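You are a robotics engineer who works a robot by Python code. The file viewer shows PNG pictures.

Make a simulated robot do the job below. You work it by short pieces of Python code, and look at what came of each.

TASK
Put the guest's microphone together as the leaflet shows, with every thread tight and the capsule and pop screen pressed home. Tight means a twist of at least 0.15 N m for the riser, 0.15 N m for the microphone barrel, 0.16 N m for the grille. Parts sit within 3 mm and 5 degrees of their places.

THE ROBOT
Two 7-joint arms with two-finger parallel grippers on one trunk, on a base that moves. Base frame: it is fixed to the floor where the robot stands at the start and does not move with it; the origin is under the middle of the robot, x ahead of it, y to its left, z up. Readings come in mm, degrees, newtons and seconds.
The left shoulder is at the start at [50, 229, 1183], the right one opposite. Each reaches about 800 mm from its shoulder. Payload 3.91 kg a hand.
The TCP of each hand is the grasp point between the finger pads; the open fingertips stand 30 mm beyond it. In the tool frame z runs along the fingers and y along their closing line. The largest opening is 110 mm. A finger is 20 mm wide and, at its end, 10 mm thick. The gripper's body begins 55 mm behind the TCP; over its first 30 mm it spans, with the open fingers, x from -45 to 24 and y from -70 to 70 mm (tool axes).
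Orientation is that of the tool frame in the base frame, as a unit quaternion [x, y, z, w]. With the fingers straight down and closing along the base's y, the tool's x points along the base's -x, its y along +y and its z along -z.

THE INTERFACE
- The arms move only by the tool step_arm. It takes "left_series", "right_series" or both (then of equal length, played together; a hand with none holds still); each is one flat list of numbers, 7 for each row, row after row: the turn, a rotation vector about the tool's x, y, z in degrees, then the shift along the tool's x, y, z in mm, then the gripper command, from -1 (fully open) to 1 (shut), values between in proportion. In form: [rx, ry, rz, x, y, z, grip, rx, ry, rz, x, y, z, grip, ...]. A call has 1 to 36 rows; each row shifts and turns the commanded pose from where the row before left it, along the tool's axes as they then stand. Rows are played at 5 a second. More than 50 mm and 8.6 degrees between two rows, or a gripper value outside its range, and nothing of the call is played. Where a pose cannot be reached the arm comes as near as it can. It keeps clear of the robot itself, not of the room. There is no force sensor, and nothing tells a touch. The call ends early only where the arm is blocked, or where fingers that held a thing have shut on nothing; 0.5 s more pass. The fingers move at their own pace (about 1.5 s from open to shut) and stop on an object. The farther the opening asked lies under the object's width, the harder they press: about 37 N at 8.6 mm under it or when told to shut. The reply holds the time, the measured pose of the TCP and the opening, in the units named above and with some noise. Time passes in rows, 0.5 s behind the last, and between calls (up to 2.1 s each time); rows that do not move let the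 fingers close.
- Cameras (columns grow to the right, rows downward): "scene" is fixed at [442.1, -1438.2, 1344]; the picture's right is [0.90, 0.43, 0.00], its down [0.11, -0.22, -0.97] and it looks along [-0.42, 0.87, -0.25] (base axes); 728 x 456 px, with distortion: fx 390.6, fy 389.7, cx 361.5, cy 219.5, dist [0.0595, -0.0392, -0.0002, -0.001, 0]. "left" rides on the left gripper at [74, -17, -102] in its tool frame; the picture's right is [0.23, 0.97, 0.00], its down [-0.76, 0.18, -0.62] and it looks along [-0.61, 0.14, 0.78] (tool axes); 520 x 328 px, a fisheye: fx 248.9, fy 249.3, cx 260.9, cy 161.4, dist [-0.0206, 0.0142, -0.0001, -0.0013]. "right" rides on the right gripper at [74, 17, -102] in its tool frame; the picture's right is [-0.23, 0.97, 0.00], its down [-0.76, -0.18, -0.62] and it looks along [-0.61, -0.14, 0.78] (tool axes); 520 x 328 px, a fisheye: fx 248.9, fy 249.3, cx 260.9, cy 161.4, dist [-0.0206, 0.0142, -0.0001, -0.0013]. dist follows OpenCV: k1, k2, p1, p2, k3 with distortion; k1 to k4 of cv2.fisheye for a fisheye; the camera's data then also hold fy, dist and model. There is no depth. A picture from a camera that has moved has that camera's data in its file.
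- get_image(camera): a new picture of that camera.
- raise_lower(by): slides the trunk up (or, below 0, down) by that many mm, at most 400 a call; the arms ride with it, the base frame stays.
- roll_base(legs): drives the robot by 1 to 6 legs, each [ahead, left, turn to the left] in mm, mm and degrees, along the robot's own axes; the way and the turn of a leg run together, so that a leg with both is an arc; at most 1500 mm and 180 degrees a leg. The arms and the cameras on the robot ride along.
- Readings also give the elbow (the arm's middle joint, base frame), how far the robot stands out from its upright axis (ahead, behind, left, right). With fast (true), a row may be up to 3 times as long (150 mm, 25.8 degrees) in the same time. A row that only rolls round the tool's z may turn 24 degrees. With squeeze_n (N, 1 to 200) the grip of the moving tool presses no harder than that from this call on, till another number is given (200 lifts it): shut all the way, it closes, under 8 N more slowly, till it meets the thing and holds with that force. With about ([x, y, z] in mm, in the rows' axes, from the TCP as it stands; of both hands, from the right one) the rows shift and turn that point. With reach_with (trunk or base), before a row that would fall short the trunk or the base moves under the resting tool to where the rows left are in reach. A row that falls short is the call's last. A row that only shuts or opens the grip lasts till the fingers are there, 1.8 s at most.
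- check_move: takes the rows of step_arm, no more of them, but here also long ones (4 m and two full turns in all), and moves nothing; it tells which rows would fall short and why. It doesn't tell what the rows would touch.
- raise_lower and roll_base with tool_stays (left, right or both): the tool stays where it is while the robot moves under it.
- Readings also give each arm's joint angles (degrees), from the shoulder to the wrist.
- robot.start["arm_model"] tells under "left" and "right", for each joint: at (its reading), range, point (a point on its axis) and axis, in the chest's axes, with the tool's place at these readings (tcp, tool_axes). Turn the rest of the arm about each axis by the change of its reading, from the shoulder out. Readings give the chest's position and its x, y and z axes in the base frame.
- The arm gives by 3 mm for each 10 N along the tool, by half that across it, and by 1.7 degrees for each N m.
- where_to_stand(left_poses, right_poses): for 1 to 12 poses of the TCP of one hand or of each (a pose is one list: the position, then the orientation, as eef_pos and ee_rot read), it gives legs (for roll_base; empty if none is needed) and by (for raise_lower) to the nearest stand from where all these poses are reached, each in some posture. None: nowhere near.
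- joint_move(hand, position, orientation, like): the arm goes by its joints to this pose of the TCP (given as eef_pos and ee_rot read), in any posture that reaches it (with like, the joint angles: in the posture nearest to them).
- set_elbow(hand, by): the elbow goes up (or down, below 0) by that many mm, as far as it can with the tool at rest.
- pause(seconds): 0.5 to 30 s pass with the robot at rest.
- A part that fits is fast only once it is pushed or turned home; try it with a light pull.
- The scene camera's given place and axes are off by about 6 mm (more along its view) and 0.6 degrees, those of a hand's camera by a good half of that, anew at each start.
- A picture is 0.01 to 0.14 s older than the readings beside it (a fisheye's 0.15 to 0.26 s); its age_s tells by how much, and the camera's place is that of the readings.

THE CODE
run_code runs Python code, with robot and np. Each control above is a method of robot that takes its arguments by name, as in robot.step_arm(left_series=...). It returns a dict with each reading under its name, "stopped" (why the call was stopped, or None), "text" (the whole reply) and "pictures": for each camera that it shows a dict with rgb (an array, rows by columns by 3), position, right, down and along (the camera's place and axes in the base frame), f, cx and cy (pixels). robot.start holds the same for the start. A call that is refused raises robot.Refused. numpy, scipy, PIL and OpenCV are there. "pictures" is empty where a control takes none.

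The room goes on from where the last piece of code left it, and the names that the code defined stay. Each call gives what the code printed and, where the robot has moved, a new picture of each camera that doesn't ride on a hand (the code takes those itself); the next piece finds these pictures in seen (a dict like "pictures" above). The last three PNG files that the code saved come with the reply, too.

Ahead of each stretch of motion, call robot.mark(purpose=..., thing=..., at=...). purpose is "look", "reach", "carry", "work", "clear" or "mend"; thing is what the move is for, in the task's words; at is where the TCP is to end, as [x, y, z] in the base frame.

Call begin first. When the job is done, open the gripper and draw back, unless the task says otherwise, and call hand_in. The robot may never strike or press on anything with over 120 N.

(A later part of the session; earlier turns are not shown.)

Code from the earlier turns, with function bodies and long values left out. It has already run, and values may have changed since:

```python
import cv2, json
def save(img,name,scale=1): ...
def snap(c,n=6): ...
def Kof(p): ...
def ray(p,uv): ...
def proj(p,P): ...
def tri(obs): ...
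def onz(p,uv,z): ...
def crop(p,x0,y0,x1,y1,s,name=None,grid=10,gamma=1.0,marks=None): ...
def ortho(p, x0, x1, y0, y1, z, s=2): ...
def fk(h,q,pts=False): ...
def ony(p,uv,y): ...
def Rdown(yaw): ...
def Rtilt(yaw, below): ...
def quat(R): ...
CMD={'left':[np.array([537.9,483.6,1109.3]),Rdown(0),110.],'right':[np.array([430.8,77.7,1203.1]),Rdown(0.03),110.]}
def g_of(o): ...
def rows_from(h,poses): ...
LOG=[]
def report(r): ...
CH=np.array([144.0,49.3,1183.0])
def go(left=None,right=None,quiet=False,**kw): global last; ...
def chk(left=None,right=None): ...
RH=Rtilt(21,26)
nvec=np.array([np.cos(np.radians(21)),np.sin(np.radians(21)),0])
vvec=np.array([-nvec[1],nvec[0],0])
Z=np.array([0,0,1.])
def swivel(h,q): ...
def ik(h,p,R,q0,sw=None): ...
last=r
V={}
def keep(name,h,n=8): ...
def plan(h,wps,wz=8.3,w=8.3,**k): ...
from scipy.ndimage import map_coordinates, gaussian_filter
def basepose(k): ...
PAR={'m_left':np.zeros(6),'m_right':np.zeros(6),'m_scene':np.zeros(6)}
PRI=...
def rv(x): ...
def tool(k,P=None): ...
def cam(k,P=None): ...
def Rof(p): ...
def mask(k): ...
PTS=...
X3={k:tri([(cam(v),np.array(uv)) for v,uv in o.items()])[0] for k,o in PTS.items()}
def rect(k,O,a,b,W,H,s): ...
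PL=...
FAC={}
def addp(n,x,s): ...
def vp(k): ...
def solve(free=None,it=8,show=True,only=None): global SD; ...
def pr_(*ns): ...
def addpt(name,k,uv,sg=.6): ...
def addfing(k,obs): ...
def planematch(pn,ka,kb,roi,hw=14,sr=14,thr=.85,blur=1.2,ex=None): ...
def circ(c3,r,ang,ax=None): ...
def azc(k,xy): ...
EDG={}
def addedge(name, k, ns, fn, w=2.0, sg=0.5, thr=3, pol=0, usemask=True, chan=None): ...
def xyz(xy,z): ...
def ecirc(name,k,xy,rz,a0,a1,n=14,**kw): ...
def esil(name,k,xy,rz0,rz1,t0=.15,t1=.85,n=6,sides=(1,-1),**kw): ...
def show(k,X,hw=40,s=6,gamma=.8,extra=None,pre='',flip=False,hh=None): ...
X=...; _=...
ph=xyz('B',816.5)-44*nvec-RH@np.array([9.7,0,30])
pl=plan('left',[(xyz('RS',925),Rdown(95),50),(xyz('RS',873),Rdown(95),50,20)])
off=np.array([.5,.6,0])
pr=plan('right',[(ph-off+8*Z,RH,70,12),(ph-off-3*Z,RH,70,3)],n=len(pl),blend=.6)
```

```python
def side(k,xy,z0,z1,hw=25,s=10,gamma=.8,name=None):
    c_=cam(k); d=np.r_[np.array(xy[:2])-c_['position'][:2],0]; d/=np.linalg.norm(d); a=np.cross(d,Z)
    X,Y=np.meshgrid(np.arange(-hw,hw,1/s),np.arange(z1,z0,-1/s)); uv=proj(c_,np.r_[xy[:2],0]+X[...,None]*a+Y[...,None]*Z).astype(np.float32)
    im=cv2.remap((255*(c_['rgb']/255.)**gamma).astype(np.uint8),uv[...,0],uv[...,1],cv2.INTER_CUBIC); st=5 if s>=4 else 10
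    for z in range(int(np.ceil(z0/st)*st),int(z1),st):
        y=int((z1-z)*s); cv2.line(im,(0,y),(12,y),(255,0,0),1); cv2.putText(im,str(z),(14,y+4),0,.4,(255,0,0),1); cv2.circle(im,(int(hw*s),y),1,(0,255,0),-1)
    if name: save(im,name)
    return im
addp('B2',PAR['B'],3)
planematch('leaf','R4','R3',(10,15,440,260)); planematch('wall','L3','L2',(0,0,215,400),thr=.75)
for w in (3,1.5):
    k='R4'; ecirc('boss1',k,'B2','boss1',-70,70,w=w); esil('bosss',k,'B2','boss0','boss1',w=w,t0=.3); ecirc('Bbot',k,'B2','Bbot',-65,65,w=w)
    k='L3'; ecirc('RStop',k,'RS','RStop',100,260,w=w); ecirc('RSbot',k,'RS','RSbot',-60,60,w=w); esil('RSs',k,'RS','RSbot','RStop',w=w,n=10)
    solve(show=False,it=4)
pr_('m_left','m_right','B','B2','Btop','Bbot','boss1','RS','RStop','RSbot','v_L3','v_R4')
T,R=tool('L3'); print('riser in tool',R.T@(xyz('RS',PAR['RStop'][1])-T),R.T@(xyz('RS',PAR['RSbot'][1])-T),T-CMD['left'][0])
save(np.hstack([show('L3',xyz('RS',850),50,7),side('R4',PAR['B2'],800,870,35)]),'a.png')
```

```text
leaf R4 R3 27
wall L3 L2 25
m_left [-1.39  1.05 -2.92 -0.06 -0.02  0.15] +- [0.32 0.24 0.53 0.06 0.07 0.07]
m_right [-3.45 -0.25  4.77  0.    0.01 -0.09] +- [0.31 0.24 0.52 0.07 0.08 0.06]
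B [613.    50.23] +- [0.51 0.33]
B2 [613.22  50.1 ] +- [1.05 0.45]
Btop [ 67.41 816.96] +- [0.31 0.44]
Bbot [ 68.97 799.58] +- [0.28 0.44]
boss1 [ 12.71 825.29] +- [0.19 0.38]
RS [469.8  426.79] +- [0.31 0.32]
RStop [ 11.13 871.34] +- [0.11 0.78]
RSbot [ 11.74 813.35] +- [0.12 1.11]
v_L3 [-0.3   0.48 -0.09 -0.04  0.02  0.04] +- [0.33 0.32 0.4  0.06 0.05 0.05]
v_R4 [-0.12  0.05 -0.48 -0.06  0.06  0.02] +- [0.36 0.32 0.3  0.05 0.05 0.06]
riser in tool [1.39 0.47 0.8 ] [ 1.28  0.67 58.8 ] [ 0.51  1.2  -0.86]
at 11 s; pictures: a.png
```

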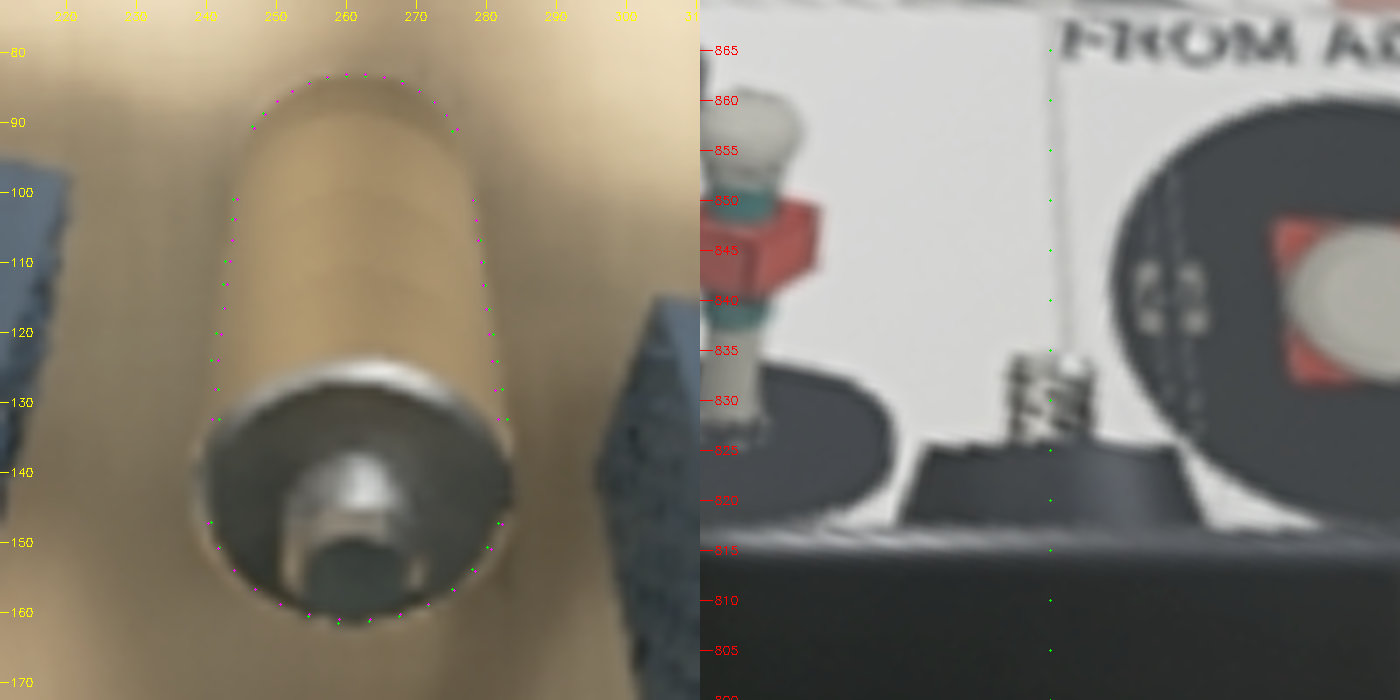

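```python
p0,Rl,_=CMD['left']; p1=p0+Rl@np.array([1.2,.5,0])
r=go(left=[(p1,Rl,34),(p1,Rl,0)],squeeze_n=20); keep('L4','left')
if 19<r['left_opening']<26:
    robot.mark(purpose='carry',thing='riser',at=[613,50,895])
    r=go(left=plan('left',[(p1+50*Z,Rl,0,25),(xyz('B',935),Rl,0),(xyz('B',902),Rl,0,18)]))
    keep('L5','left');keep('R5','right');V['R5']['same']='R4';V['R5']['bp']=V['R4']['bp']
    save(V['L5']['rgb'],'left.png',2.5); side('R5',PAR['B2'],810,900,40,name='a.png')
```

```text
left cmd [469.24 425.78 873.  ] err [ 0.76  0.72 -0.4 ] rot [-0.24 -0.09 -0.06] | fk [ 0.41  0.24 -0.34] [-0.32  0.09  0.09] open 23.2 
    q [-43.6, 107.7, 10.6, 120.9, 83.7, -54.0, 136.4] elbow [278.0, 576.4, 1240.6]
right cmd [550.47  25.8  835.37] err [2.43 0.5  3.63] rot [ 0.24 -0.68  0.14] | fk [2.86 0.73 5.68] [ 0.3  -0.72  0.1 ] open 70.2 
    q [34.4, 32.7, -86.8, 115.7, -27.6, -63.5, 81.6] elbow [347.4, -329.5, 955.6]
t 13.1 chest [ 144.2   50.  1182.7] stopped None
left cmd [613.    50.23 902.  ] err [-58.5  152.87  29.  ] rot [ 0.01 -0.16  0.11] | fk [-57.79 153.45  29.69] [-0.12 -0.08  0.2 ] open 23.2 
    q [-66.4, 146.7, 48.9, 112.2, 99.8, -57.8, 164.1] elbow [444.2, 438.3, 1276.8]
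right cmd [550.47  25.8  835.37] err [2.33 0.6  3.63] rot [ 0.24 -0.68  0.14] | fk [2.61 0.35 4.53] [ 0.22 -0.61  0.04] open 70.2 
    q [34.3, 32.7, -86.8, 115.6, -27.6, -63.5, 81.6] elbow [347.4, -329.5, 955.6]
t 15.6 chest [ 144.2   49.9 1183.1] stopped None
at 16 s; pictures: scene, left.png, a.png
```

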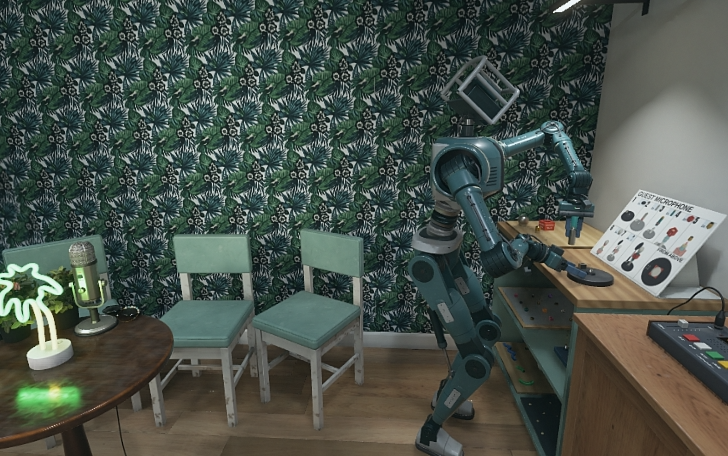

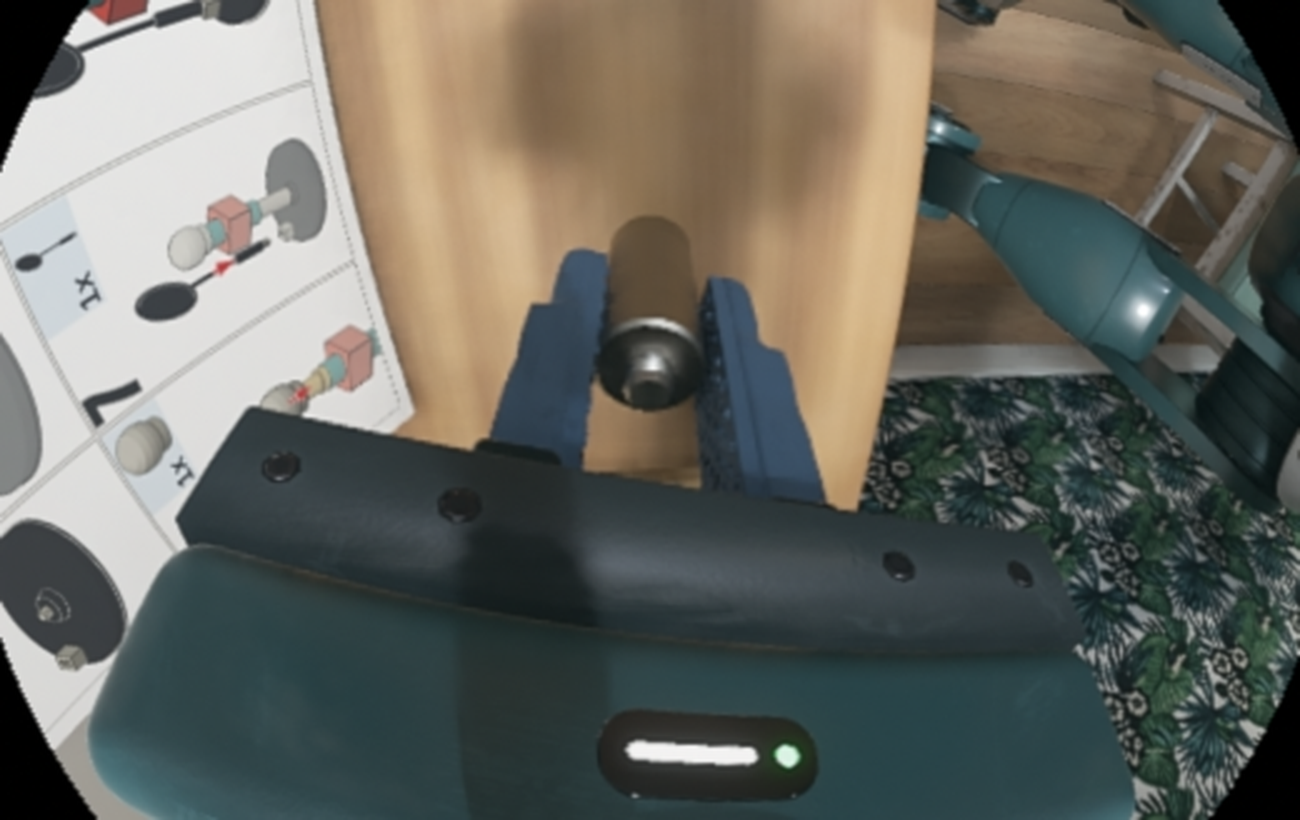

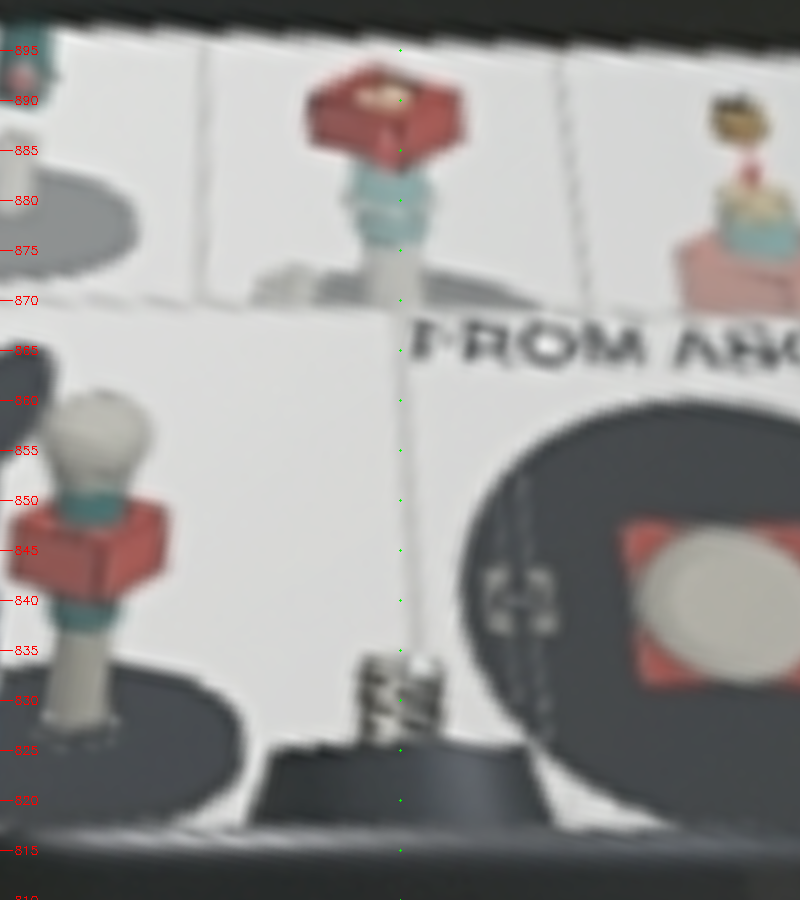

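```python
print(last['text'])
pc=np.array(last['left_eef_pos']); q=np.array(last['left_joint angles']); print(swivel('left',q))
def sols(h,p,R,sw):
    out=[]
    for q0 in ([30,50,-40,90,70,-80,120],[-40,120,30,100,90,-60,120],[120,40,-130,100,90,-60,120]):
        q,e,el=ik(h,np.array(p,float),R,np.array(q0,float),sw)
        if e<.5 and abs(swivel(h,q)-sw)<1 and not any(abs(q-o[0]).max()<2 for o in out): out.append((q.round(0),el.round(0)))
    return out
for p in (pc,(520,310,930),(470,427,930),(613,50,900),(613,50,1050),(584,593,910),(365,645,850)):
    print(p)
    for sw in (45,60,75,85,95,105,120): print('  ',sw,sols('left',p,Rdown(95),sw))
```

```text
t: 15.6
left_eef_pos: [554.5, 203.1, 931.0]
left_ee_rot: [0.738, -0.675, 0.001, -0.001]
left_opening: 23.2
left_joint angles: [-66.4, 146.7, 48.9, 112.2, 99.8, -57.8, 164.1]
left_elbow: [444.2, 438.3, 1276.8]
left hand out of reach, approached as far as the arm can: row 10 (row 10: joint 1, 2 at its end (1 is at the shoulder); short by 40.0 mm and 0.0 degrees)
right_eef_pos: [552.8, 26.4, 839.0]
right_ee_rot: [-0.155, 0.83, 0.098, 0.526]
right_opening: 70.2
right_joint angles: [34.3, 32.7, -86.8, 115.6, -27.6, -63.5, 81.6]
right_elbow: [347.4, -329.5, 955.6]
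left joints allow a turn about the tool's z of: [330.0, 0.0]
trunk travel left (down, up): [-403.0, 100.0]
robot x, y, heading: [142.5, 45.6, 0.2]
stands out: [469.0, 295.0, 457.0, 437.0]
chest position: [144.2, 49.9, 1183.1]
chest axes: [[1.0, 0.0, 0.0005], [0.0, 1.0, 0.0], [-0.0005, 0.0, 1.0]]
122.15252391339779
[554.5 203.1 931. ]
   45 []
   60 [(array([  52.,   36.,  -55.,  112.,   65., -109.,  157.]), array([ 405.,  448., 1031.]))]
   75 [(array([ 66.,  42., -73., 112.,  74., -97., 162.]), array([ 420.,  470., 1089.]))]
   85 [(array([ 77.,  43., -86., 112.,  79., -89., 164.]), array([ 428.,  476., 1130.]))]
   95 [(array([ 88.,  43., -99., 112.,  85., -81., 165.]), array([ 435.,  474., 1171.]))]
   105 [(array([  99.,   41., -112.,  112.,   90.,  -72.,  165.]), array([ 440.,  466., 1212.]))]
   120 [(array([ 112.,   34., -129.,  112.,   98.,  -60.,  164.]), array([ 444.,  440., 1270.]))]
(520, 310, 930)
   45 []
   60 [(array([  34.,   51.,  -35.,  121.,   65., -110.,  144.]), array([ 320.,  513., 1024.]))]
   75 [(array([ 50.,  61., -56., 121.,  73., -98., 149.]), array([ 329.,  540., 1085.]))]
   85 [(array([ 67.,  64., -76., 121.,  78., -89., 151.]), array([ 337.,  548., 1128.]))]
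   95 [(array([ 87.,  64., -99., 121.,  83., -81., 153.]), array([ 345.,  549., 1172.]))]
   105 [(array([ 105.,   61., -120.,  121.,   87.,  -72.,  154.]), array([ 354.,  542., 1215.]))]
   120 [(array([ 123.,   53., -143.,  121.,   94.,  -58.,  153.]), array([ 368.,  518., 1275.])), (array([-57., 127.,  37., 121.,  94., -58., 153.]), array([ 368.,  518., 1275.]))]
(470, 427, 930)
   45 []
   60 [(array([  -1.,   58.,    6.,  124.,   65., -111.,  123.]), array([ 211.,  543., 1022.]))]
   75 [(array([ -3.,  71.,   0., 124.,  73., -98., 128.]), array([ 209.,  572., 1084.]))]
   85 [(array([ -1.,  80.,  -7., 124.,  78., -89., 130.]), array([ 213.,  583., 1127.]))]
   95 [(array([ 47.,  88., -60., 124.,  82., -81., 132.]), array([ 221.,  588., 1172.]))]
   105 [(array([-27.,  98.,  10., 124.,  86., -72., 133.]), array([ 233.,  585., 1216.]))]
   120 [(array([-23., 111.,  -1., 124.,  93., -58., 133.]), array([ 256.,  568., 1277.]))]
(613, 50, 900)
   45 [(array([  53.,    5.,  -56.,   82.,   47., -109.,  153.]), array([ 450.,  288., 1007.]))]
   60 [(array([  62.,    9.,  -69.,   82.,   60., -101.,  160.]), array([ 470.,  311., 1044.]))]
   75 [(array([ 72.,  12., -82.,  82.,  72., -92., 164.]), array([ 486.,  323., 1088.]))]
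   85 [(array([ 78.,  12., -91.,  82.,  79., -85., 165.]), array([ 494.,  325., 1119.]))]
   95 [(array([  85.,   12., -100.,   82.,   86.,  -78.,  166.]), array([ 500.,  322., 1151.]))]
   105 [(array([  91.,   10., -109.,   82.,   94.,  -72.,  166.]), array([ 503.,  314., 1182.]))]
   120 [(array([ 100.,    6., -121.,   82.,  106.,  -62.,  164.]), array([ 501.,  294., 1226.]))]
(613, 50, 1050)
   45 []
   60 [(array([  76.,    7.,  -61.,   84.,   72., -115.,  164.]), array([ 497.,  300., 1119.]))]
   75 [(array([  85.,   11.,  -73.,   84.,   84., -105.,  166.]), array([ 501.,  319., 1164.]))]
   85 [(array([ 92.,  12., -82.,  84.,  91., -98., 167.]), array([ 501.,  325., 1196.]))]
   95 [(array([ 99.,  13., -91.,  84.,  98., -92., 166.]), array([ 497.,  327., 1229.]))]
   105 [(array([ 105.,   12., -100.,   84.,  106.,  -85.,  165.]), array([ 491.,  324., 1261.]))]
   120 [(array([ 115.,    9., -113.,   84.,  117.,  -76.,  161.]), array([ 477.,  310., 1306.]))]
(584, 593, 910)
   45 [(array([  28.,   51.,   -1.,   75.,   47., -108.,   83.]), array([ 303.,  521., 1022.]))]
   60 [(array([  30.,   60.,  -15.,   75.,   60., -100.,   89.]), array([ 290.,  545., 1057.]))]
   75 [(array([ 39.,  69., -35.,  75.,  72., -92.,  93.]), array([ 285.,  563., 1097.]))]
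   85 [(array([ 52.,  73., -55.,  75.,  80., -86.,  94.]), array([ 285.,  570., 1126.]))]
   95 [(array([ 72.,  75., -82.,  75.,  88., -80.,  95.]), array([ 289.,  573., 1155.]))]
   105 [(array([  95.,   74., -112.,   75.,   96.,  -73.,   95.]), array([ 296.,  572., 1184.]))]
   120 [(array([ 117.,   69., -145.,   75.,  109.,  -64.,   93.]), array([ 312.,  563., 1224.])), (array([-63., 111.,  35.,  75., 109., -64.,  93.]), array([ 312.,  563., 1224.]))]
(365, 645, 850)
   45 [(array([ 158.,  141., -131.,   98.,   44., -107.,   65.]), array([121., 486., 964.])), (array([ -22.,   39.,   49.,   98.,   44., -107.,   65.]), array([121., 486., 964.]))]
   60 [(array([ 147.,  133., -134.,   98.,   56.,  -99.,   72.]), array([  96.,  514., 1007.])), (array([-33.,  47.,  46.,  98.,  56., -99.,  72.]), array([  96.,  514., 1007.]))]
   75 [(array([ 134.,  125., -134.,   98.,   66.,  -89.,   78.]), array([  84.,  539., 1056.])), (array([-46.,  55.,  46.,  98.,  66., -89.,  78.]), array([  84.,  539., 1056.]))]
   85 [(array([ 124.,  120., -132.,   98.,   72.,  -81.,   81.]), array([  83.,  554., 1091.])), (array([-56.,  60.,  48.,  98.,  72., -81.,  81.]), array([  83.,  554., 1091.]))]
   95 [(array([ 112.,  115., -128.,   98.,   78.,  -74.,   83.]), array([  89.,  565., 1127.]))]
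   105 [(array([  96.,  111., -120.,   98.,   84.,  -66.,   84.]), array([ 100.,  574., 1162.]))]
   120 [(array([  64.,  107., -100.,   98.,   93.,  -55.,   84.]), array([ 127.,  580., 1212.]))]
at 16 s; pictures: none, as the robot has not moved
```

```python
qa=np.array(last['left_joint angles'])
def simj(h,qa,qb,verbose=False):
    A=fk(h,qa)[0];B=fk(h,qb)[0];dm=0
    for s in np.linspace(0,1,11):
        T,R,P=fk(h,qa+s*(qb-qa),True); t=np.clip((T-A)@(B-A)/((B-A)@(B-A)),0,1); dm=max(dm,np.linalg.norm(T-A-t*(B-A)))
        if verbose: print('   ',(T+CH).round(0),R[:,2],(P[3]+CH).round(0))
    return dm
for p in [(613,50,950),(520,220,970),(490,260,970),(480,290,970),(470,320,970)]:
    for sw in (68,78):
        qb,e,el=ik('left',np.array(p,float),Rdown(95),np.array([50,50,-56,121,73,-98,149.]),sw); print(p,sw,qb.round(0),round(e,1),simj('left',qa,qb,p==(490,260,970) and sw==68))
```

```text
(613, 50, 950) 68 [  71.   11.  -73.   84.   70. -101.  164.] 0.0 353.12352831915786
(613, 50, 950) 78 [ 78.  12. -82.  84.  78. -94. 166.] 0.0 344.60414308862204
(520, 220, 970) 68 [  60.   44.  -60.  122.   76. -107.  165.] 0.0 272.63741680159296
(520, 220, 970) 78 [ 71.  48. -73. 122.  81. -99. 166.] 0.0 273.39314669399795
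    [555. 204. 932.] [ 0. -0. -1.] [ 444.  436. 1278.]
    [571. 305. 966.] [ 0.06  0.14 -0.99] [ 396.  479. 1307.]
    [559. 388. 993.] [ 0.07  0.22 -0.97] [ 341.  517. 1317.]
    [ 531.  446. 1005.] [ 0.04  0.24 -0.97] [ 289.  548. 1305.]
    [501. 475. 999.] [ 0.    0.21 -0.98] [ 247.  570. 1276.]
    [477. 476. 981.] [-0.03  0.13 -0.99] [ 220.  584. 1232.]
    [466. 454. 961.] [-0.05  0.05 -1.  ] [ 214.  588. 1183.]
    [466. 414. 946.] [-0.07 -0.02 -1.  ] [ 228.  583. 1135.]
    [474. 363. 943.] [-0.07 -0.06 -1.  ] [ 261.  569. 1097.]
    [483. 310. 952.] [-0.05 -0.06 -1.  ] [ 307.  546. 1074.]
    [490. 260. 970.] [ 0.  0. -1.] [ 360.  516. 1071.]
(490, 260, 970) 68 [  52.   53.  -52.  129.   77. -108.  162.] 0.0 217.2071036072736
(490, 260, 970) 78 [ 66.  57. -68. 129.  81. -99. 164.] 0.0 222.20664001263995
(480, 290, 970) 68 [  45.   58.  -44.  132.   77. -108.  157.] 0.0 184.80561774020438
(480, 290, 970) 78 [ 60.  64. -62. 132.  81. -99. 159.] 0.0 189.60089240260808
(470, 320, 970) 68 [  36.   63.  -34.  133.   77. -108.  152.] 0.0 150.988987077931
(470, 320, 970) 78 [ 51.  69. -52. 133.  81. -99. 154.] 0.0 158.78540617546793
at 16 s; pictures: none, as the robot has not moved
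```

```python
pJ=np.array([483,290,965.]); qb,e,el=ik('left',pJ,Rdown(93),np.array([50,50,-56,121,73,-98,149.]),70); print(qb,simj('left',qa,qb))
robot.mark(purpose='mend',thing='riser',at=[483,290,965])
r=robot.joint_move(hand='left',position=[float(x) for x in pJ],orientation=[float(x) for x in quat(Rdown(93))],like=[float(x) for x in qb]); last=r
CMD['left']=[pJ.copy(),Rdown(93),0]; report(r)
def ok(left=None,right=None):
    a={}
    if left and right:
        n=max(len(left),len(right)); left=left+[left[-1]]*(n-len(left)); right=right+[right[-1]]*(n-len(right))
    if left: a['left_series']=rows_from('left',left)
    if right: a['right_series']=rows_from('right',right)
    t=robot.check_move(**a)['text']
    if t!='every row is in reach': print('CHECK:',t)
    return t.startswith('every row is in reach')
def keepR(n,ref='R4'):
    keep(n,'right');V[n]['same']=ref;V[n]['bp']=basepose(ref)
pl=plan('left',[(xyz('B',935),Rdown(93),0),(xyz('B',902),Rdown(93),0,18)])
if ok(pl):
    robot.mark(purpose='carry',thing='riser',at=[613,50,895])
    r=go(left=pl); keep('L6','left');keepR('R6')
    save(V['L6']['rgb'],'left.png',2.5); side('R6',PAR['B2'],810,900,40,name='a.png')
```

```text
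[  47.41   59.06  -47.78  130.79   76.7  -106.04  155.  ] 188.27806426421446
left cmd [483. 290. 965.] err [-0.2  0.   0.8] rot [ 0.08 -0.08  0.08] | fk [0.12 0.45 0.2 ] [ 0.16 -0.05  0.11] open 23.2 
    q [46.3, 58.5, -46.4, 130.8, 76.2, -107.0, 154.9] elbow [330.9, 532.9, 1073.5]
right cmd [550.47  25.8  835.37] err [2.53 0.5  3.63] rot [ 0.24 -0.68  0.14] | fk [2.52 0.66 4.58] [ 0.27 -0.61  0.13] open 70.2 
    q [34.3, 32.7, -86.8, 115.6, -27.6, -63.4, 81.6] elbow [347.4, -329.5, 955.6]
t 21.5 chest [ 144.3   49.9 1183.3] stopped None
left cmd [613.    50.23 902.  ] err [0.4  0.47 0.9 ] rot [ 0.   -0.16  0.16] | fk [0.9  0.28 1.13] [ 0.05 -0.03  0.17] open 23.2 
    q [65.1, 10.4, -72.4, 82.2, 63.7, -98.3, 159.2] elbow [476.1, 319.6, 1061.3]
right cmd [550.47  25.8  835.37] err [2.33 0.6  3.63] rot [ 0.24 -0.68  0.14] | fk [2.26 0.73 5.05] [ 0.3  -0.62  0.1 ] open 70.2 
    q [34.3, 32.7, -86.8, 115.7, -27.6, -63.5, 81.6] elbow [347.4, -329.5, 955.6]
t 23.9 chest [ 144.3   50.  1182.9] stopped None
at 24 s; pictures: scene, left.png, a.png
```

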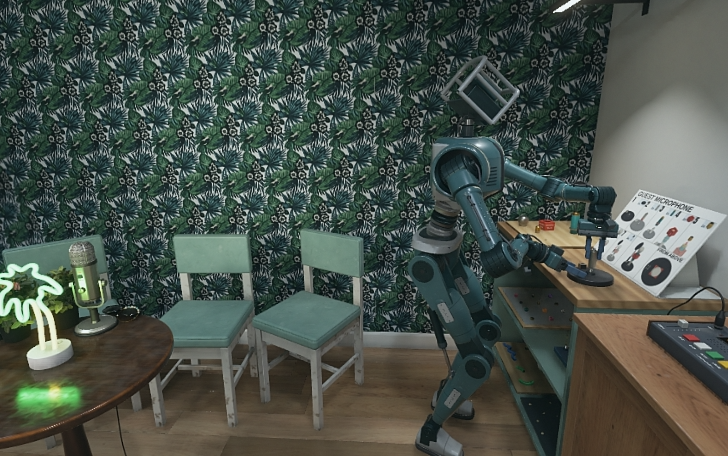

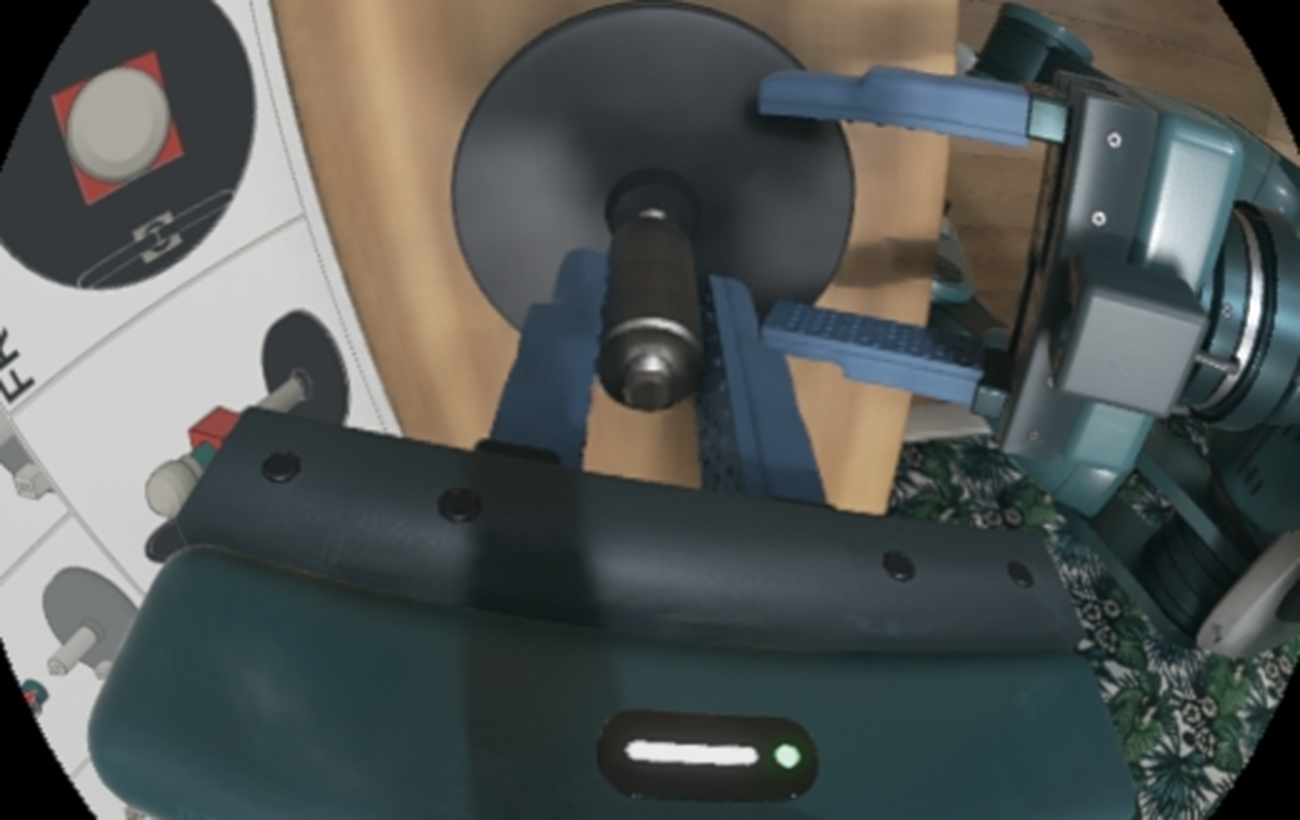

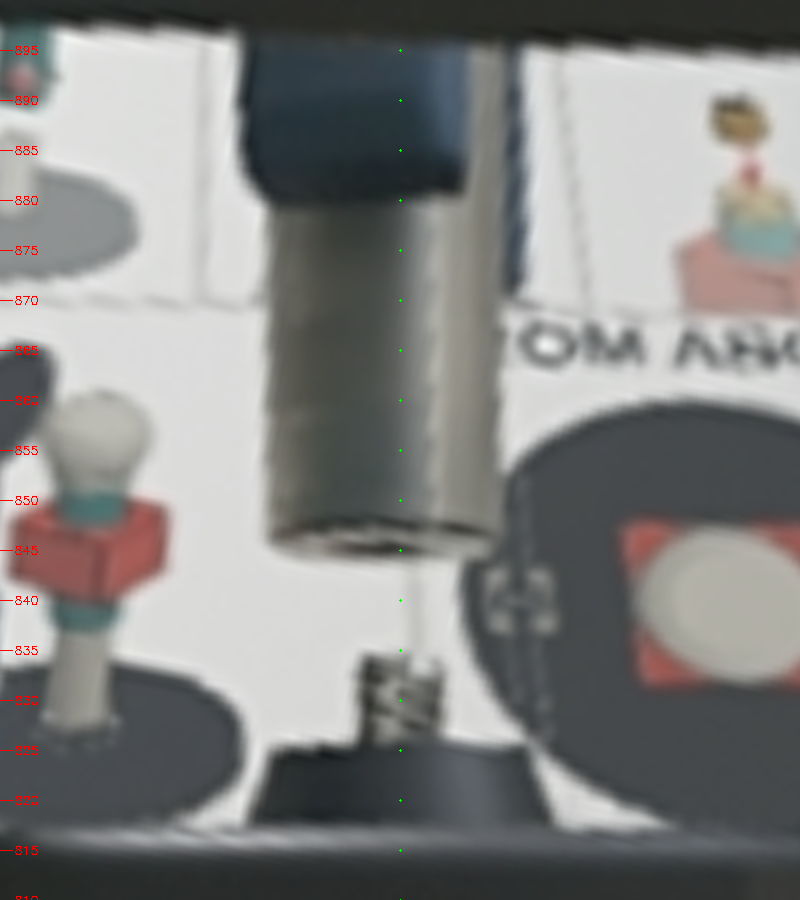

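```python
for n in [k for k in FAC if k.startswith('RSbot@')]: FAC.pop(n)
planematch('leaf','L5','R2',(10,15,440,318)); planematch('leaf','L6','R2',(10,15,440,318)); planematch('wall','L5','S0',(0,100,215,400),thr=.75)
FAC['B=B2']=(['B','B2'],lambda:PAR['B']-PAR['B2'],.5)
addp('H',PAR['B']+1.6*vvec[:2],5); addp('Hbot',[11.7,845.8],[.5,3]); addp('Hmid',[11.7,878],[.5,.01]); addp('Htop',[11.1,902],[.5,3]);addp('Bbot2',[70,801.5],[2,1])
for w in (3,1.5):
    k='L6'; ecirc('Bbot',k,'B2','Bbot2',-45,45,w=w); ecirc('boss0',k,'B2','boss0',-80,80,w=w,thr=1.5)
    ecirc('Hbot',k,'H','Hbot',-70,70,w=w,thr=2); ecirc('Htop',k,'H','Htop',120,240,w=w)
    k='R6'; esil('Hs',k,'H','Hbot','Hmid',w=w,n=10,t1=.7,t0=.2); ecirc('Hbot',k,'H','Hbot',130,250,w=1.5)
    solve(show=False,it=4)
pr_('m_left','m_right','B','B2','Bbot2','boss0','boss1','H','Hbot','Hmid','Htop','v_L6','v_R4','RStop')
T,R=tool('L6'); print('in tool',R.T@(xyz('H',PAR['Htop'][1])-T),R.T@(xyz('H',PAR['Hbot'][1])-T),T-CMD['left'][0], 'H-B',PAR['H']-PAR['B2'])
save(np.hstack([show('L6',xyz('H',840),90,5,gamma=.55,extra=[circ(xyz('B2',814),69.5,np.arange(0,360,5))]),show('R6',xyz('H',850),45,10,flip=True)]),'a.png')
```

```text
leaf L5 R2 12
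leaf L6 R2 14
wall L5 S0 0
m_left [-1.18  1.06 -3.33 -0.06 -0.02  0.18] +- [0.3  0.24 0.47 0.07 0.06 0.06]
m_right [-3.42 -0.19  4.45  0.01  0.06 -0.07] +- [0.3  0.22 0.44 0.06 0.07 0.05]
B [612.72  50.08] +- [0.38 0.27]
B2 [613.28  49.99] +- [0.36 0.28]
Bbot2 [ 69.51 801.62] +- [0.26 0.98]
boss0 [ 15.9  817.39] +- [0.14 0.38]
boss1 [ 12.65 825.15] +- [0.17 0.37]
H [613.57  51.79] +- [0.36 0.28]
Hbot [ 11.92 845.67] +- [0.15 0.4 ]
Hmid [ 11.7 878. ] +- [0.22 0.01]
Htop [ 10.96 903.19] +- [0.44 0.75]
v_L6 [-0.22  0.01  0.64  0.01 -0.02 -0.  ] +- [0.33 0.31 0.35 0.07 0.07 0.06]
v_R4 [-0.1  -0.04 -0.59 -0.07  0.06  0.02] +- [0.34 0.27 0.28 0.05 0.05 0.05]
RStop [ 11.14 871.28] +- [0.11 0.81]
in tool [-0.89 -0.08  0.42] [-0.84  0.03 57.94] [0.54 0.67 1.62] H-B [0.3 1.8]
at 24 s; pictures: a.png
```

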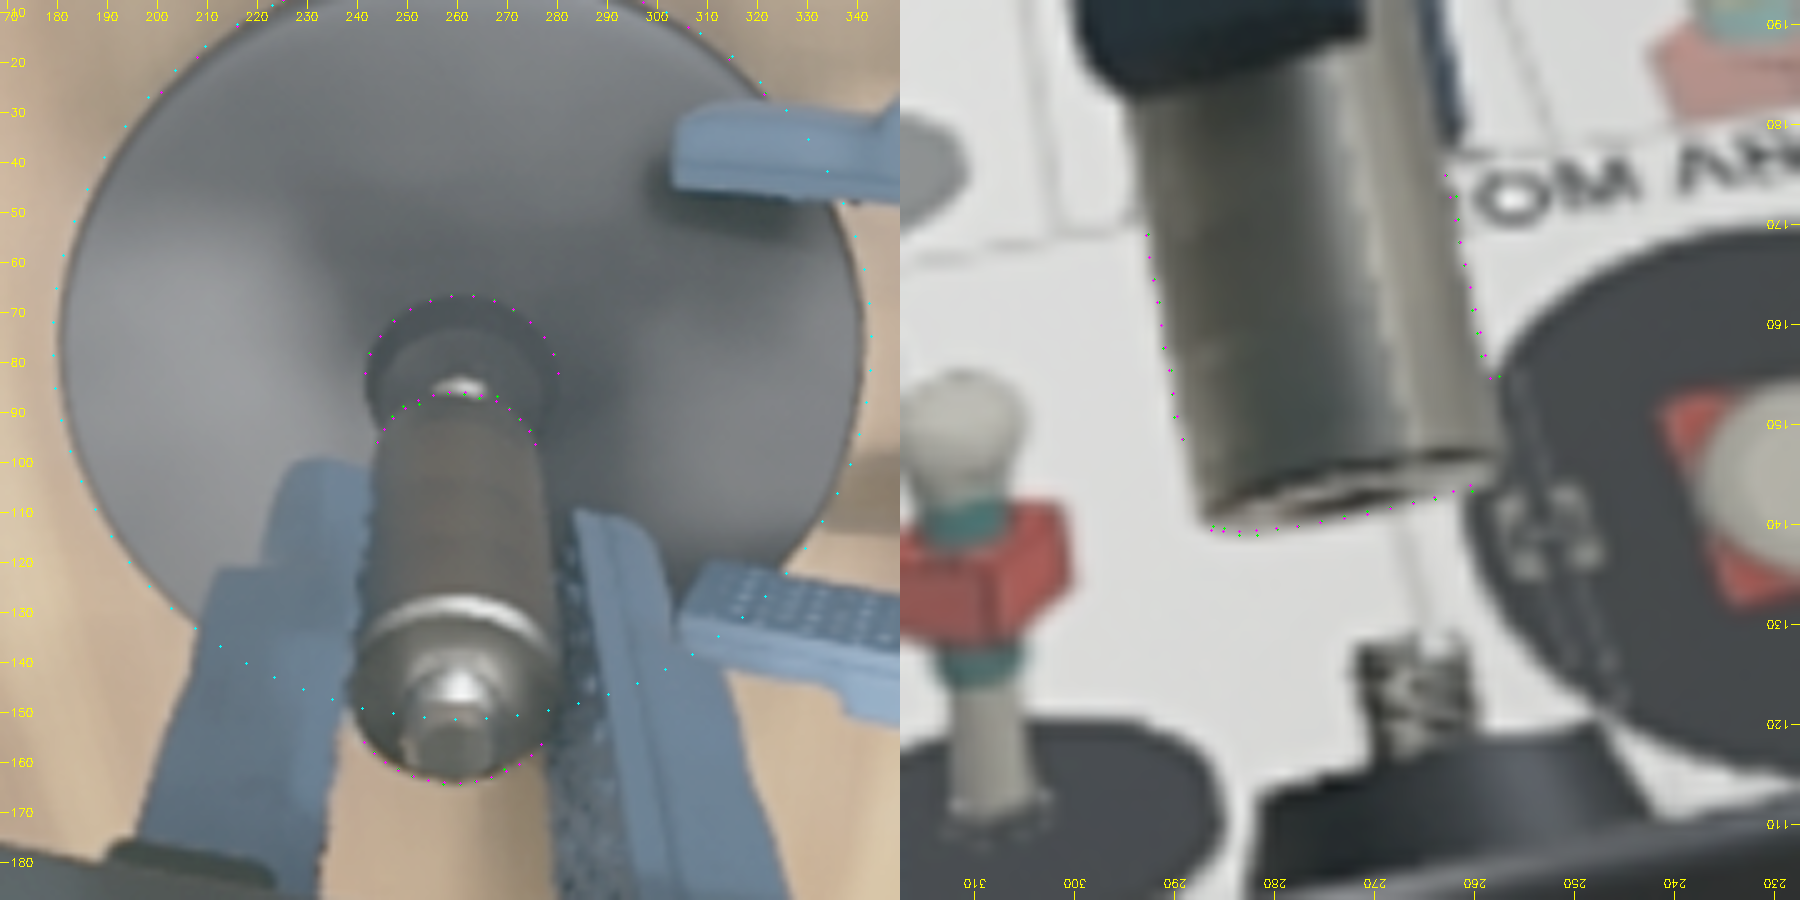

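```python
p0,Rl,_=CMD['left']; p1=p0+np.array([-.3,-1.8,0])
r=go(left=[(p1-d*Z,Rl,0) for d in (4,8,11,13.3,15)]); keepR('R7'); keep('L7','left')
print([l for l in r['text'].split('\n') if 'allow' in l])
save(np.hstack([side('R7',PAR['B2'],810,880,35),show('L7',xyz('B2',860),50,7,gamma=.55)]),'a.png')
```

```text
left cmd [612.7   48.43 887.  ] err [-0.6   0.77  5.  ] rot [0.16 0.   0.16] | fk [0.49 0.26 4.93] [0.1  0.1  0.11] open 23.2 
    q [64.1, 10.0, -72.9, 81.3, 62.8, -97.3, 158.8] elbow [473.7, 312.1, 1053.1]
right cmd [550.47  25.8  835.37] err [1.83 0.5  3.63] rot [ 0.24 -0.68  0.14] | fk [2.52 0.66 4.58] [ 0.27 -0.61  0.13] open 70.2 
    q [34.3, 32.7, -86.8, 115.6, -27.6, -63.4, 81.6] elbow [347.4, -329.5, 955.6]
t 25.2 chest [ 142.6   49.1 1183.2] stopped None
["left joints allow a turn about the tool's z of: [330.0, -30.0]"]
at 25 s; pictures: scene, a.png
```

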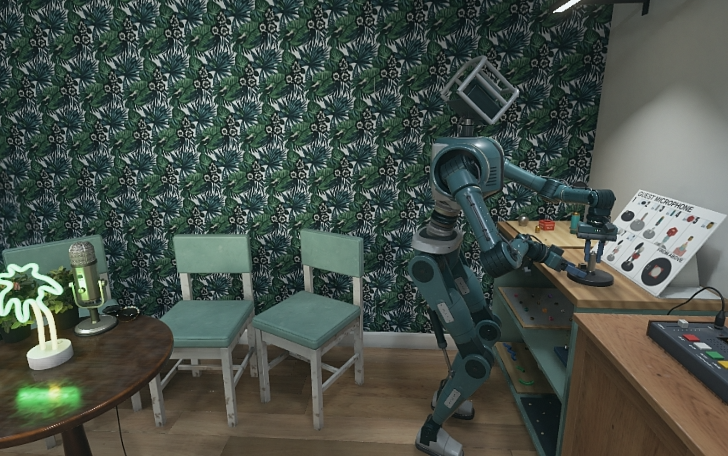

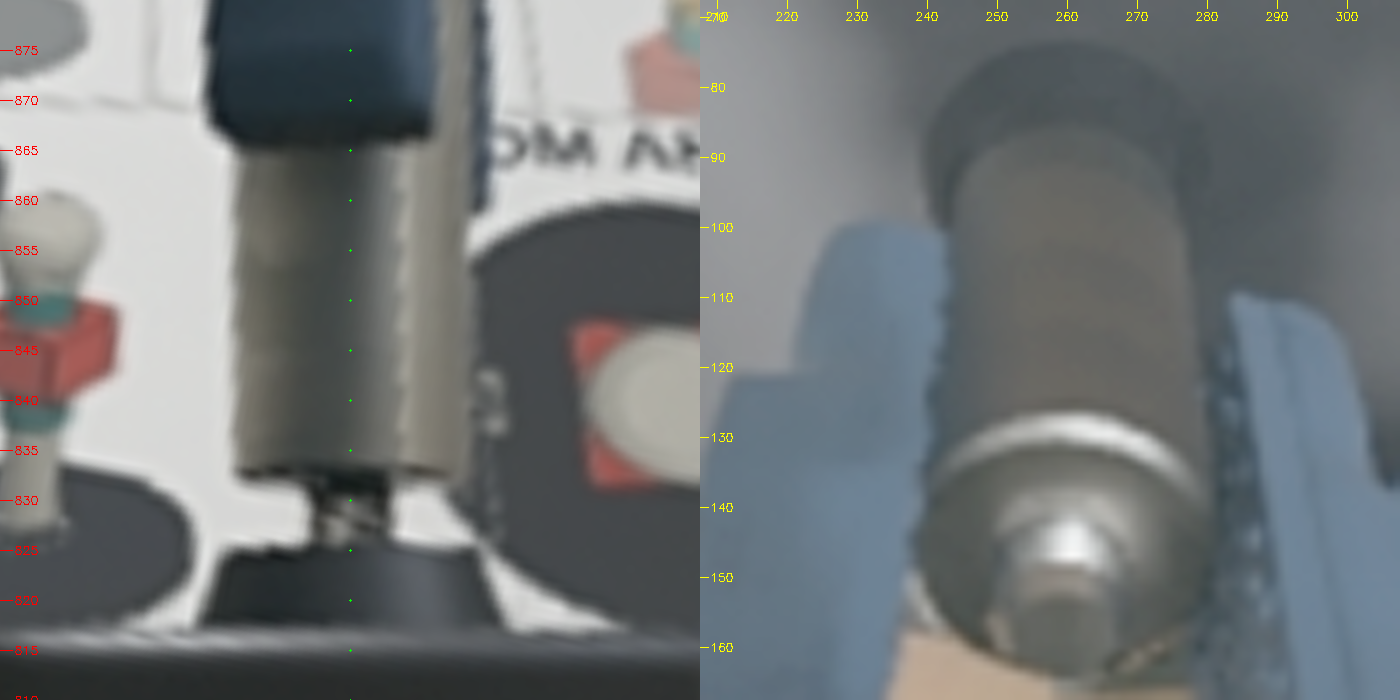

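```python
def twist(ang,feed=0.,about=(0,0,0),step=23.,pre=(),post=(),o=None,quiet=False,**kw):
    # pre/post: lists of (dz along tool, opening)
    global last
    p,R,o0=CMD['left']; ab=np.array(about,float); rows=[]; oo=o0
    for dz,oo in pre: rows.append([0,0,0,0,0,dz,g_of(oo)])
    if o is not None: oo=o
    n=int(np.ceil(abs(ang)/step))
    rows+=[[0,0,ang/n,0,0,feed/n,g_of(oo)] for i in range(n)]
    for dz,oo in post: rows.append([0,0,0,0,0,dz,g_of(oo)])
    return play(rows,about,quiet,**kw)
def play(rows,about=(0,0,0),quiet=False,**kw):
    global last
    p,R,_=CMD['left']; ab=np.array(about,float)
    if ab.any(): kw['about']=[float(x) for x in ab]
    r=robot.step_arm(left_series=[float(x) for row in rows for x in row],**kw)
    c_=p+R@ab
    for row in rows: c_=c_+R@np.array(row[3:6]); R=R@rv(row[:3])
    CMD['left']=[c_-R@ab,R,(1-rows[-1][6])*55]; last=r; LOG.append(({k:v for k,v in r.items() if k!='pictures'},{h:list(CMD[h]) for h in CMD}))
    if not quiet: report(r)
    print([l for l in r['text'].split('\n') if not l.startswith(('left_','right_','t:','trunk','robot','stands','chest'))])
    return r
robot.mark(purpose='work',thing='riser',at=[613,49,884])
AB=(-.8,0,0)
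try: r=twist(320,1.4,AB)
except robot.Refused as e:
    print('1',e)
    try: r=twist(320,0,AB)
    except robot.Refused as e: print('2',e); r=None
if r:
    keepR('R8'); keep('L8','left')
    save(np.hstack([side('R8',PAR['B2'],810,880,35),show('L8',xyz('B2',860),50,7,gamma=.55)]),'a.png')
```

```text
left cmd [613.2   48.64 885.6 ] err [-0.5   0.56  6.  ] rot [0.05 0.11 0.23] | fk [1.08 0.33 4.83] [0.1  0.15 0.19] open 23.2 
    q [80.9, 11.5, -96.4, 80.9, 82.5, -80.7, -156.3] elbow [497.4, 319.9, 1130.9]
right cmd [550.47  25.8  835.37] err [1.93 0.6  3.63] rot [ 0.24 -0.68  0.14] | fk [2.48 1.22 3.64] [ 0.26 -0.61  0.19] open 70.2 
    q [34.3, 32.6, -86.9, 115.4, -27.7, -63.3, 81.7] elbow [347.4, -329.5, 955.6]
t 28.5 chest [ 143.5   48.5 1182.3] stopped None
["left joints allow a turn about the tool's z of: [10.0, -350.0]"]
at 28 s; pictures: scene, a.png
```

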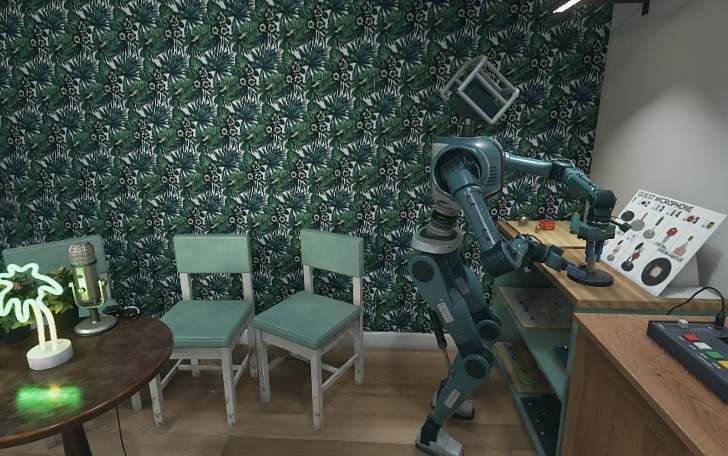

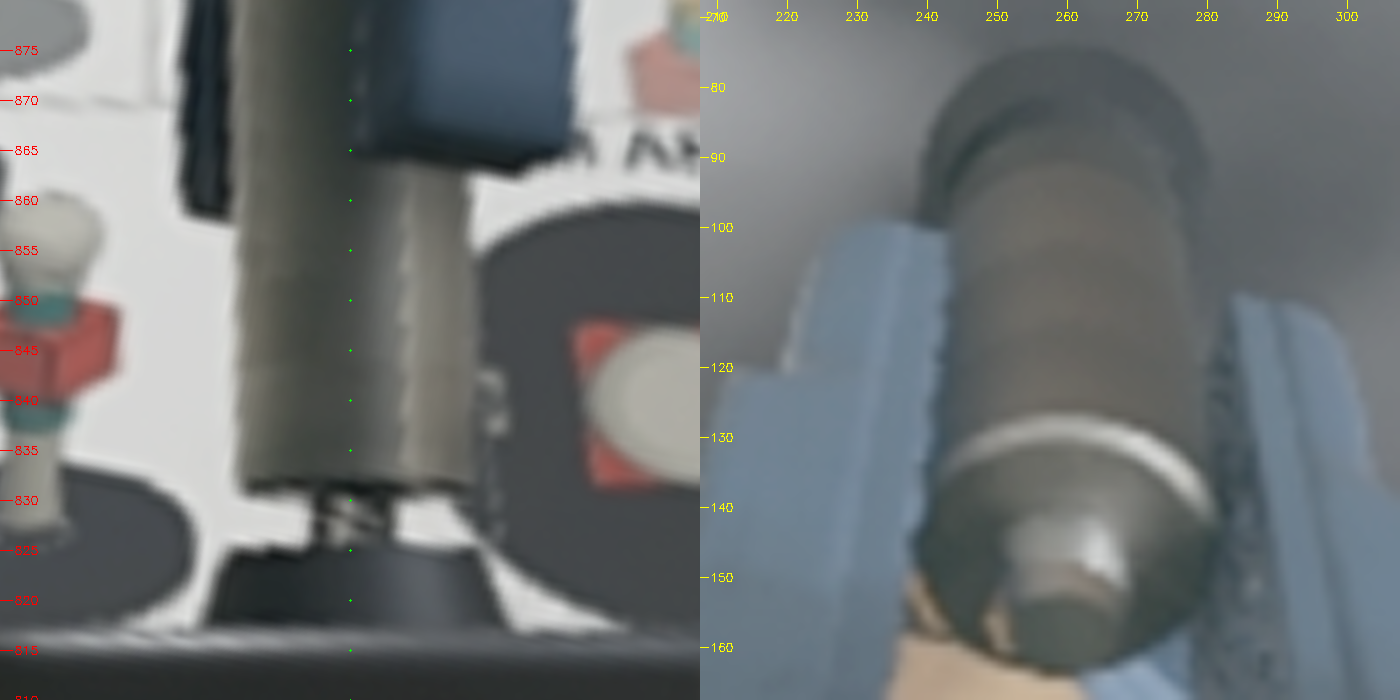

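```python
keepR('R8b')
r=play([[0,0,0,0,0,-4,1],[0,0,0,0,0,-2.7,1],[0,0,0,0,0,0,1]]); keepR('R9')
save(np.hstack([side(k,PAR['B2'],815,850,18,s=11) for k in ('R7','R8','R8b','R9')]),'a.png')
```

```text
left cmd [613.2   48.64 892.3 ] err [-0.5   0.46 -0.7 ] rot [ 0.05  0.11 -0.03] | fk [ 0.2   0.88 -1.21] [ 0.09  0.11 -0.  ] open 23.2 
    q [80.9, 11.7, -96.3, 81.3, 82.4, -80.8, -156.3] elbow [497.4, 319.9, 1130.9]
right cmd [550.47  25.8  835.37] err [2.43 0.7  3.63] rot [ 0.24 -0.68  0.14] | fk [2.33 0.98 4.07] [ 0.16 -0.65  0.12] open 70.2 
    q [34.3, 32.6, -86.9, 115.5, -27.7, -63.5, 81.6] elbow [347.4, -329.5, 955.6]
t 29.2 chest [ 143.9   49.  1183.1] stopped None
["left joints allow a turn about the tool's z of: [10.0, -350.0]"]
at 29 s; pictures: scene, a.png
```

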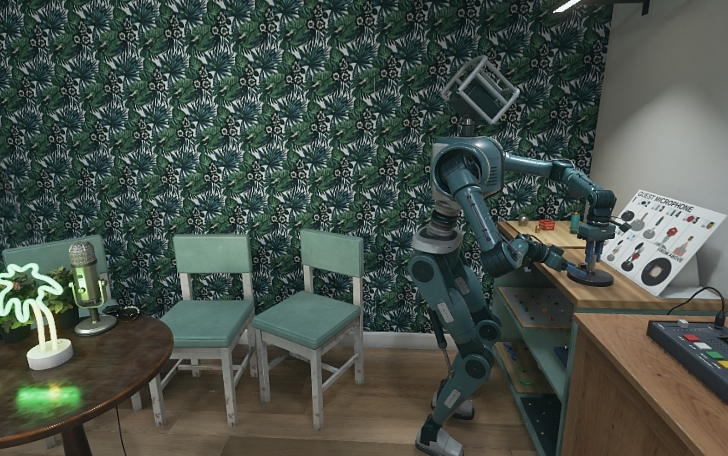

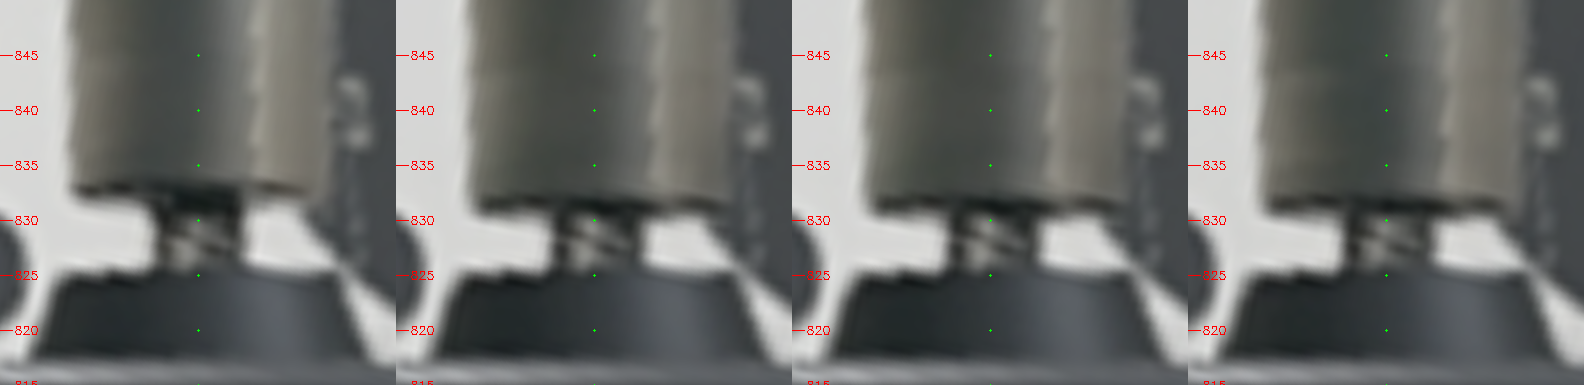

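```python
def stroke(back,fwd,o_open,feed,dxy=(0,0),dz=0.,hold=1,**kw):
    # open, wind back (with a small recentring given in base axes), shut, turn on
    p,R,_=CMD['left']; g=g_of(o_open); rows=[[0,0,0,0,0,0,g]]; n=int(np.ceil(back/23.9)); d=np.r_[dxy,dz]/n
    for i in range(n):
        rows.append([0,0,-back/n,*(R.T@d),g]); R=R@rv([0,0,-back/n])
    rows.append([0,0,0,0,0,0,1]); n=int(np.ceil(fwd/23.9))
    rows+=[[0,0,fwd/n,0,0,feed/n,1]]*n+[[0,0,0,0,0,0,1]]*hold
    return play(rows,**kw)
d=(CMD['left'][1]@np.array(AB))[:2]+[-.4,.15]
r=stroke(324,324,38,2.2,d,-1.2); keepR('R10'); keep('L10','left')
save(np.hstack([side(k,PAR['B2'],815,850,18,s=11) for k in ('R7','R9','R10')]),'a.png')
```

```text
left cmd [612.26  49.38 888.9 ] err [-1.46 -0.28  1.3 ] rot [ 0.05  0.11 -0.29] | fk [0.52 0.4  2.25] [ 0.07  0.14 -0.3 ] open 23.2 
    q [80.9, 11.8, -96.3, 81.5, 82.4, -80.8, -156.5] elbow [496.9, 322.8, 1134.4]
right cmd [550.47  25.8  835.37] err [1.43 1.4  4.63] rot [ 0.24 -0.68  0.14] | fk [2.62 1.26 5.67] [ 0.27 -0.65  0.1 ] open 70.2 
    q [34.4, 32.6, -86.8, 115.7, -27.5, -63.6, 81.5] elbow [347.2, -330.1, 957.9]
t 37.3 chest [ 143.    48.7 1182.2] stopped None
["left joints allow a turn about the tool's z of: [10.0, -350.0]"]
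at 37 s; pictures: scene, a.png
```

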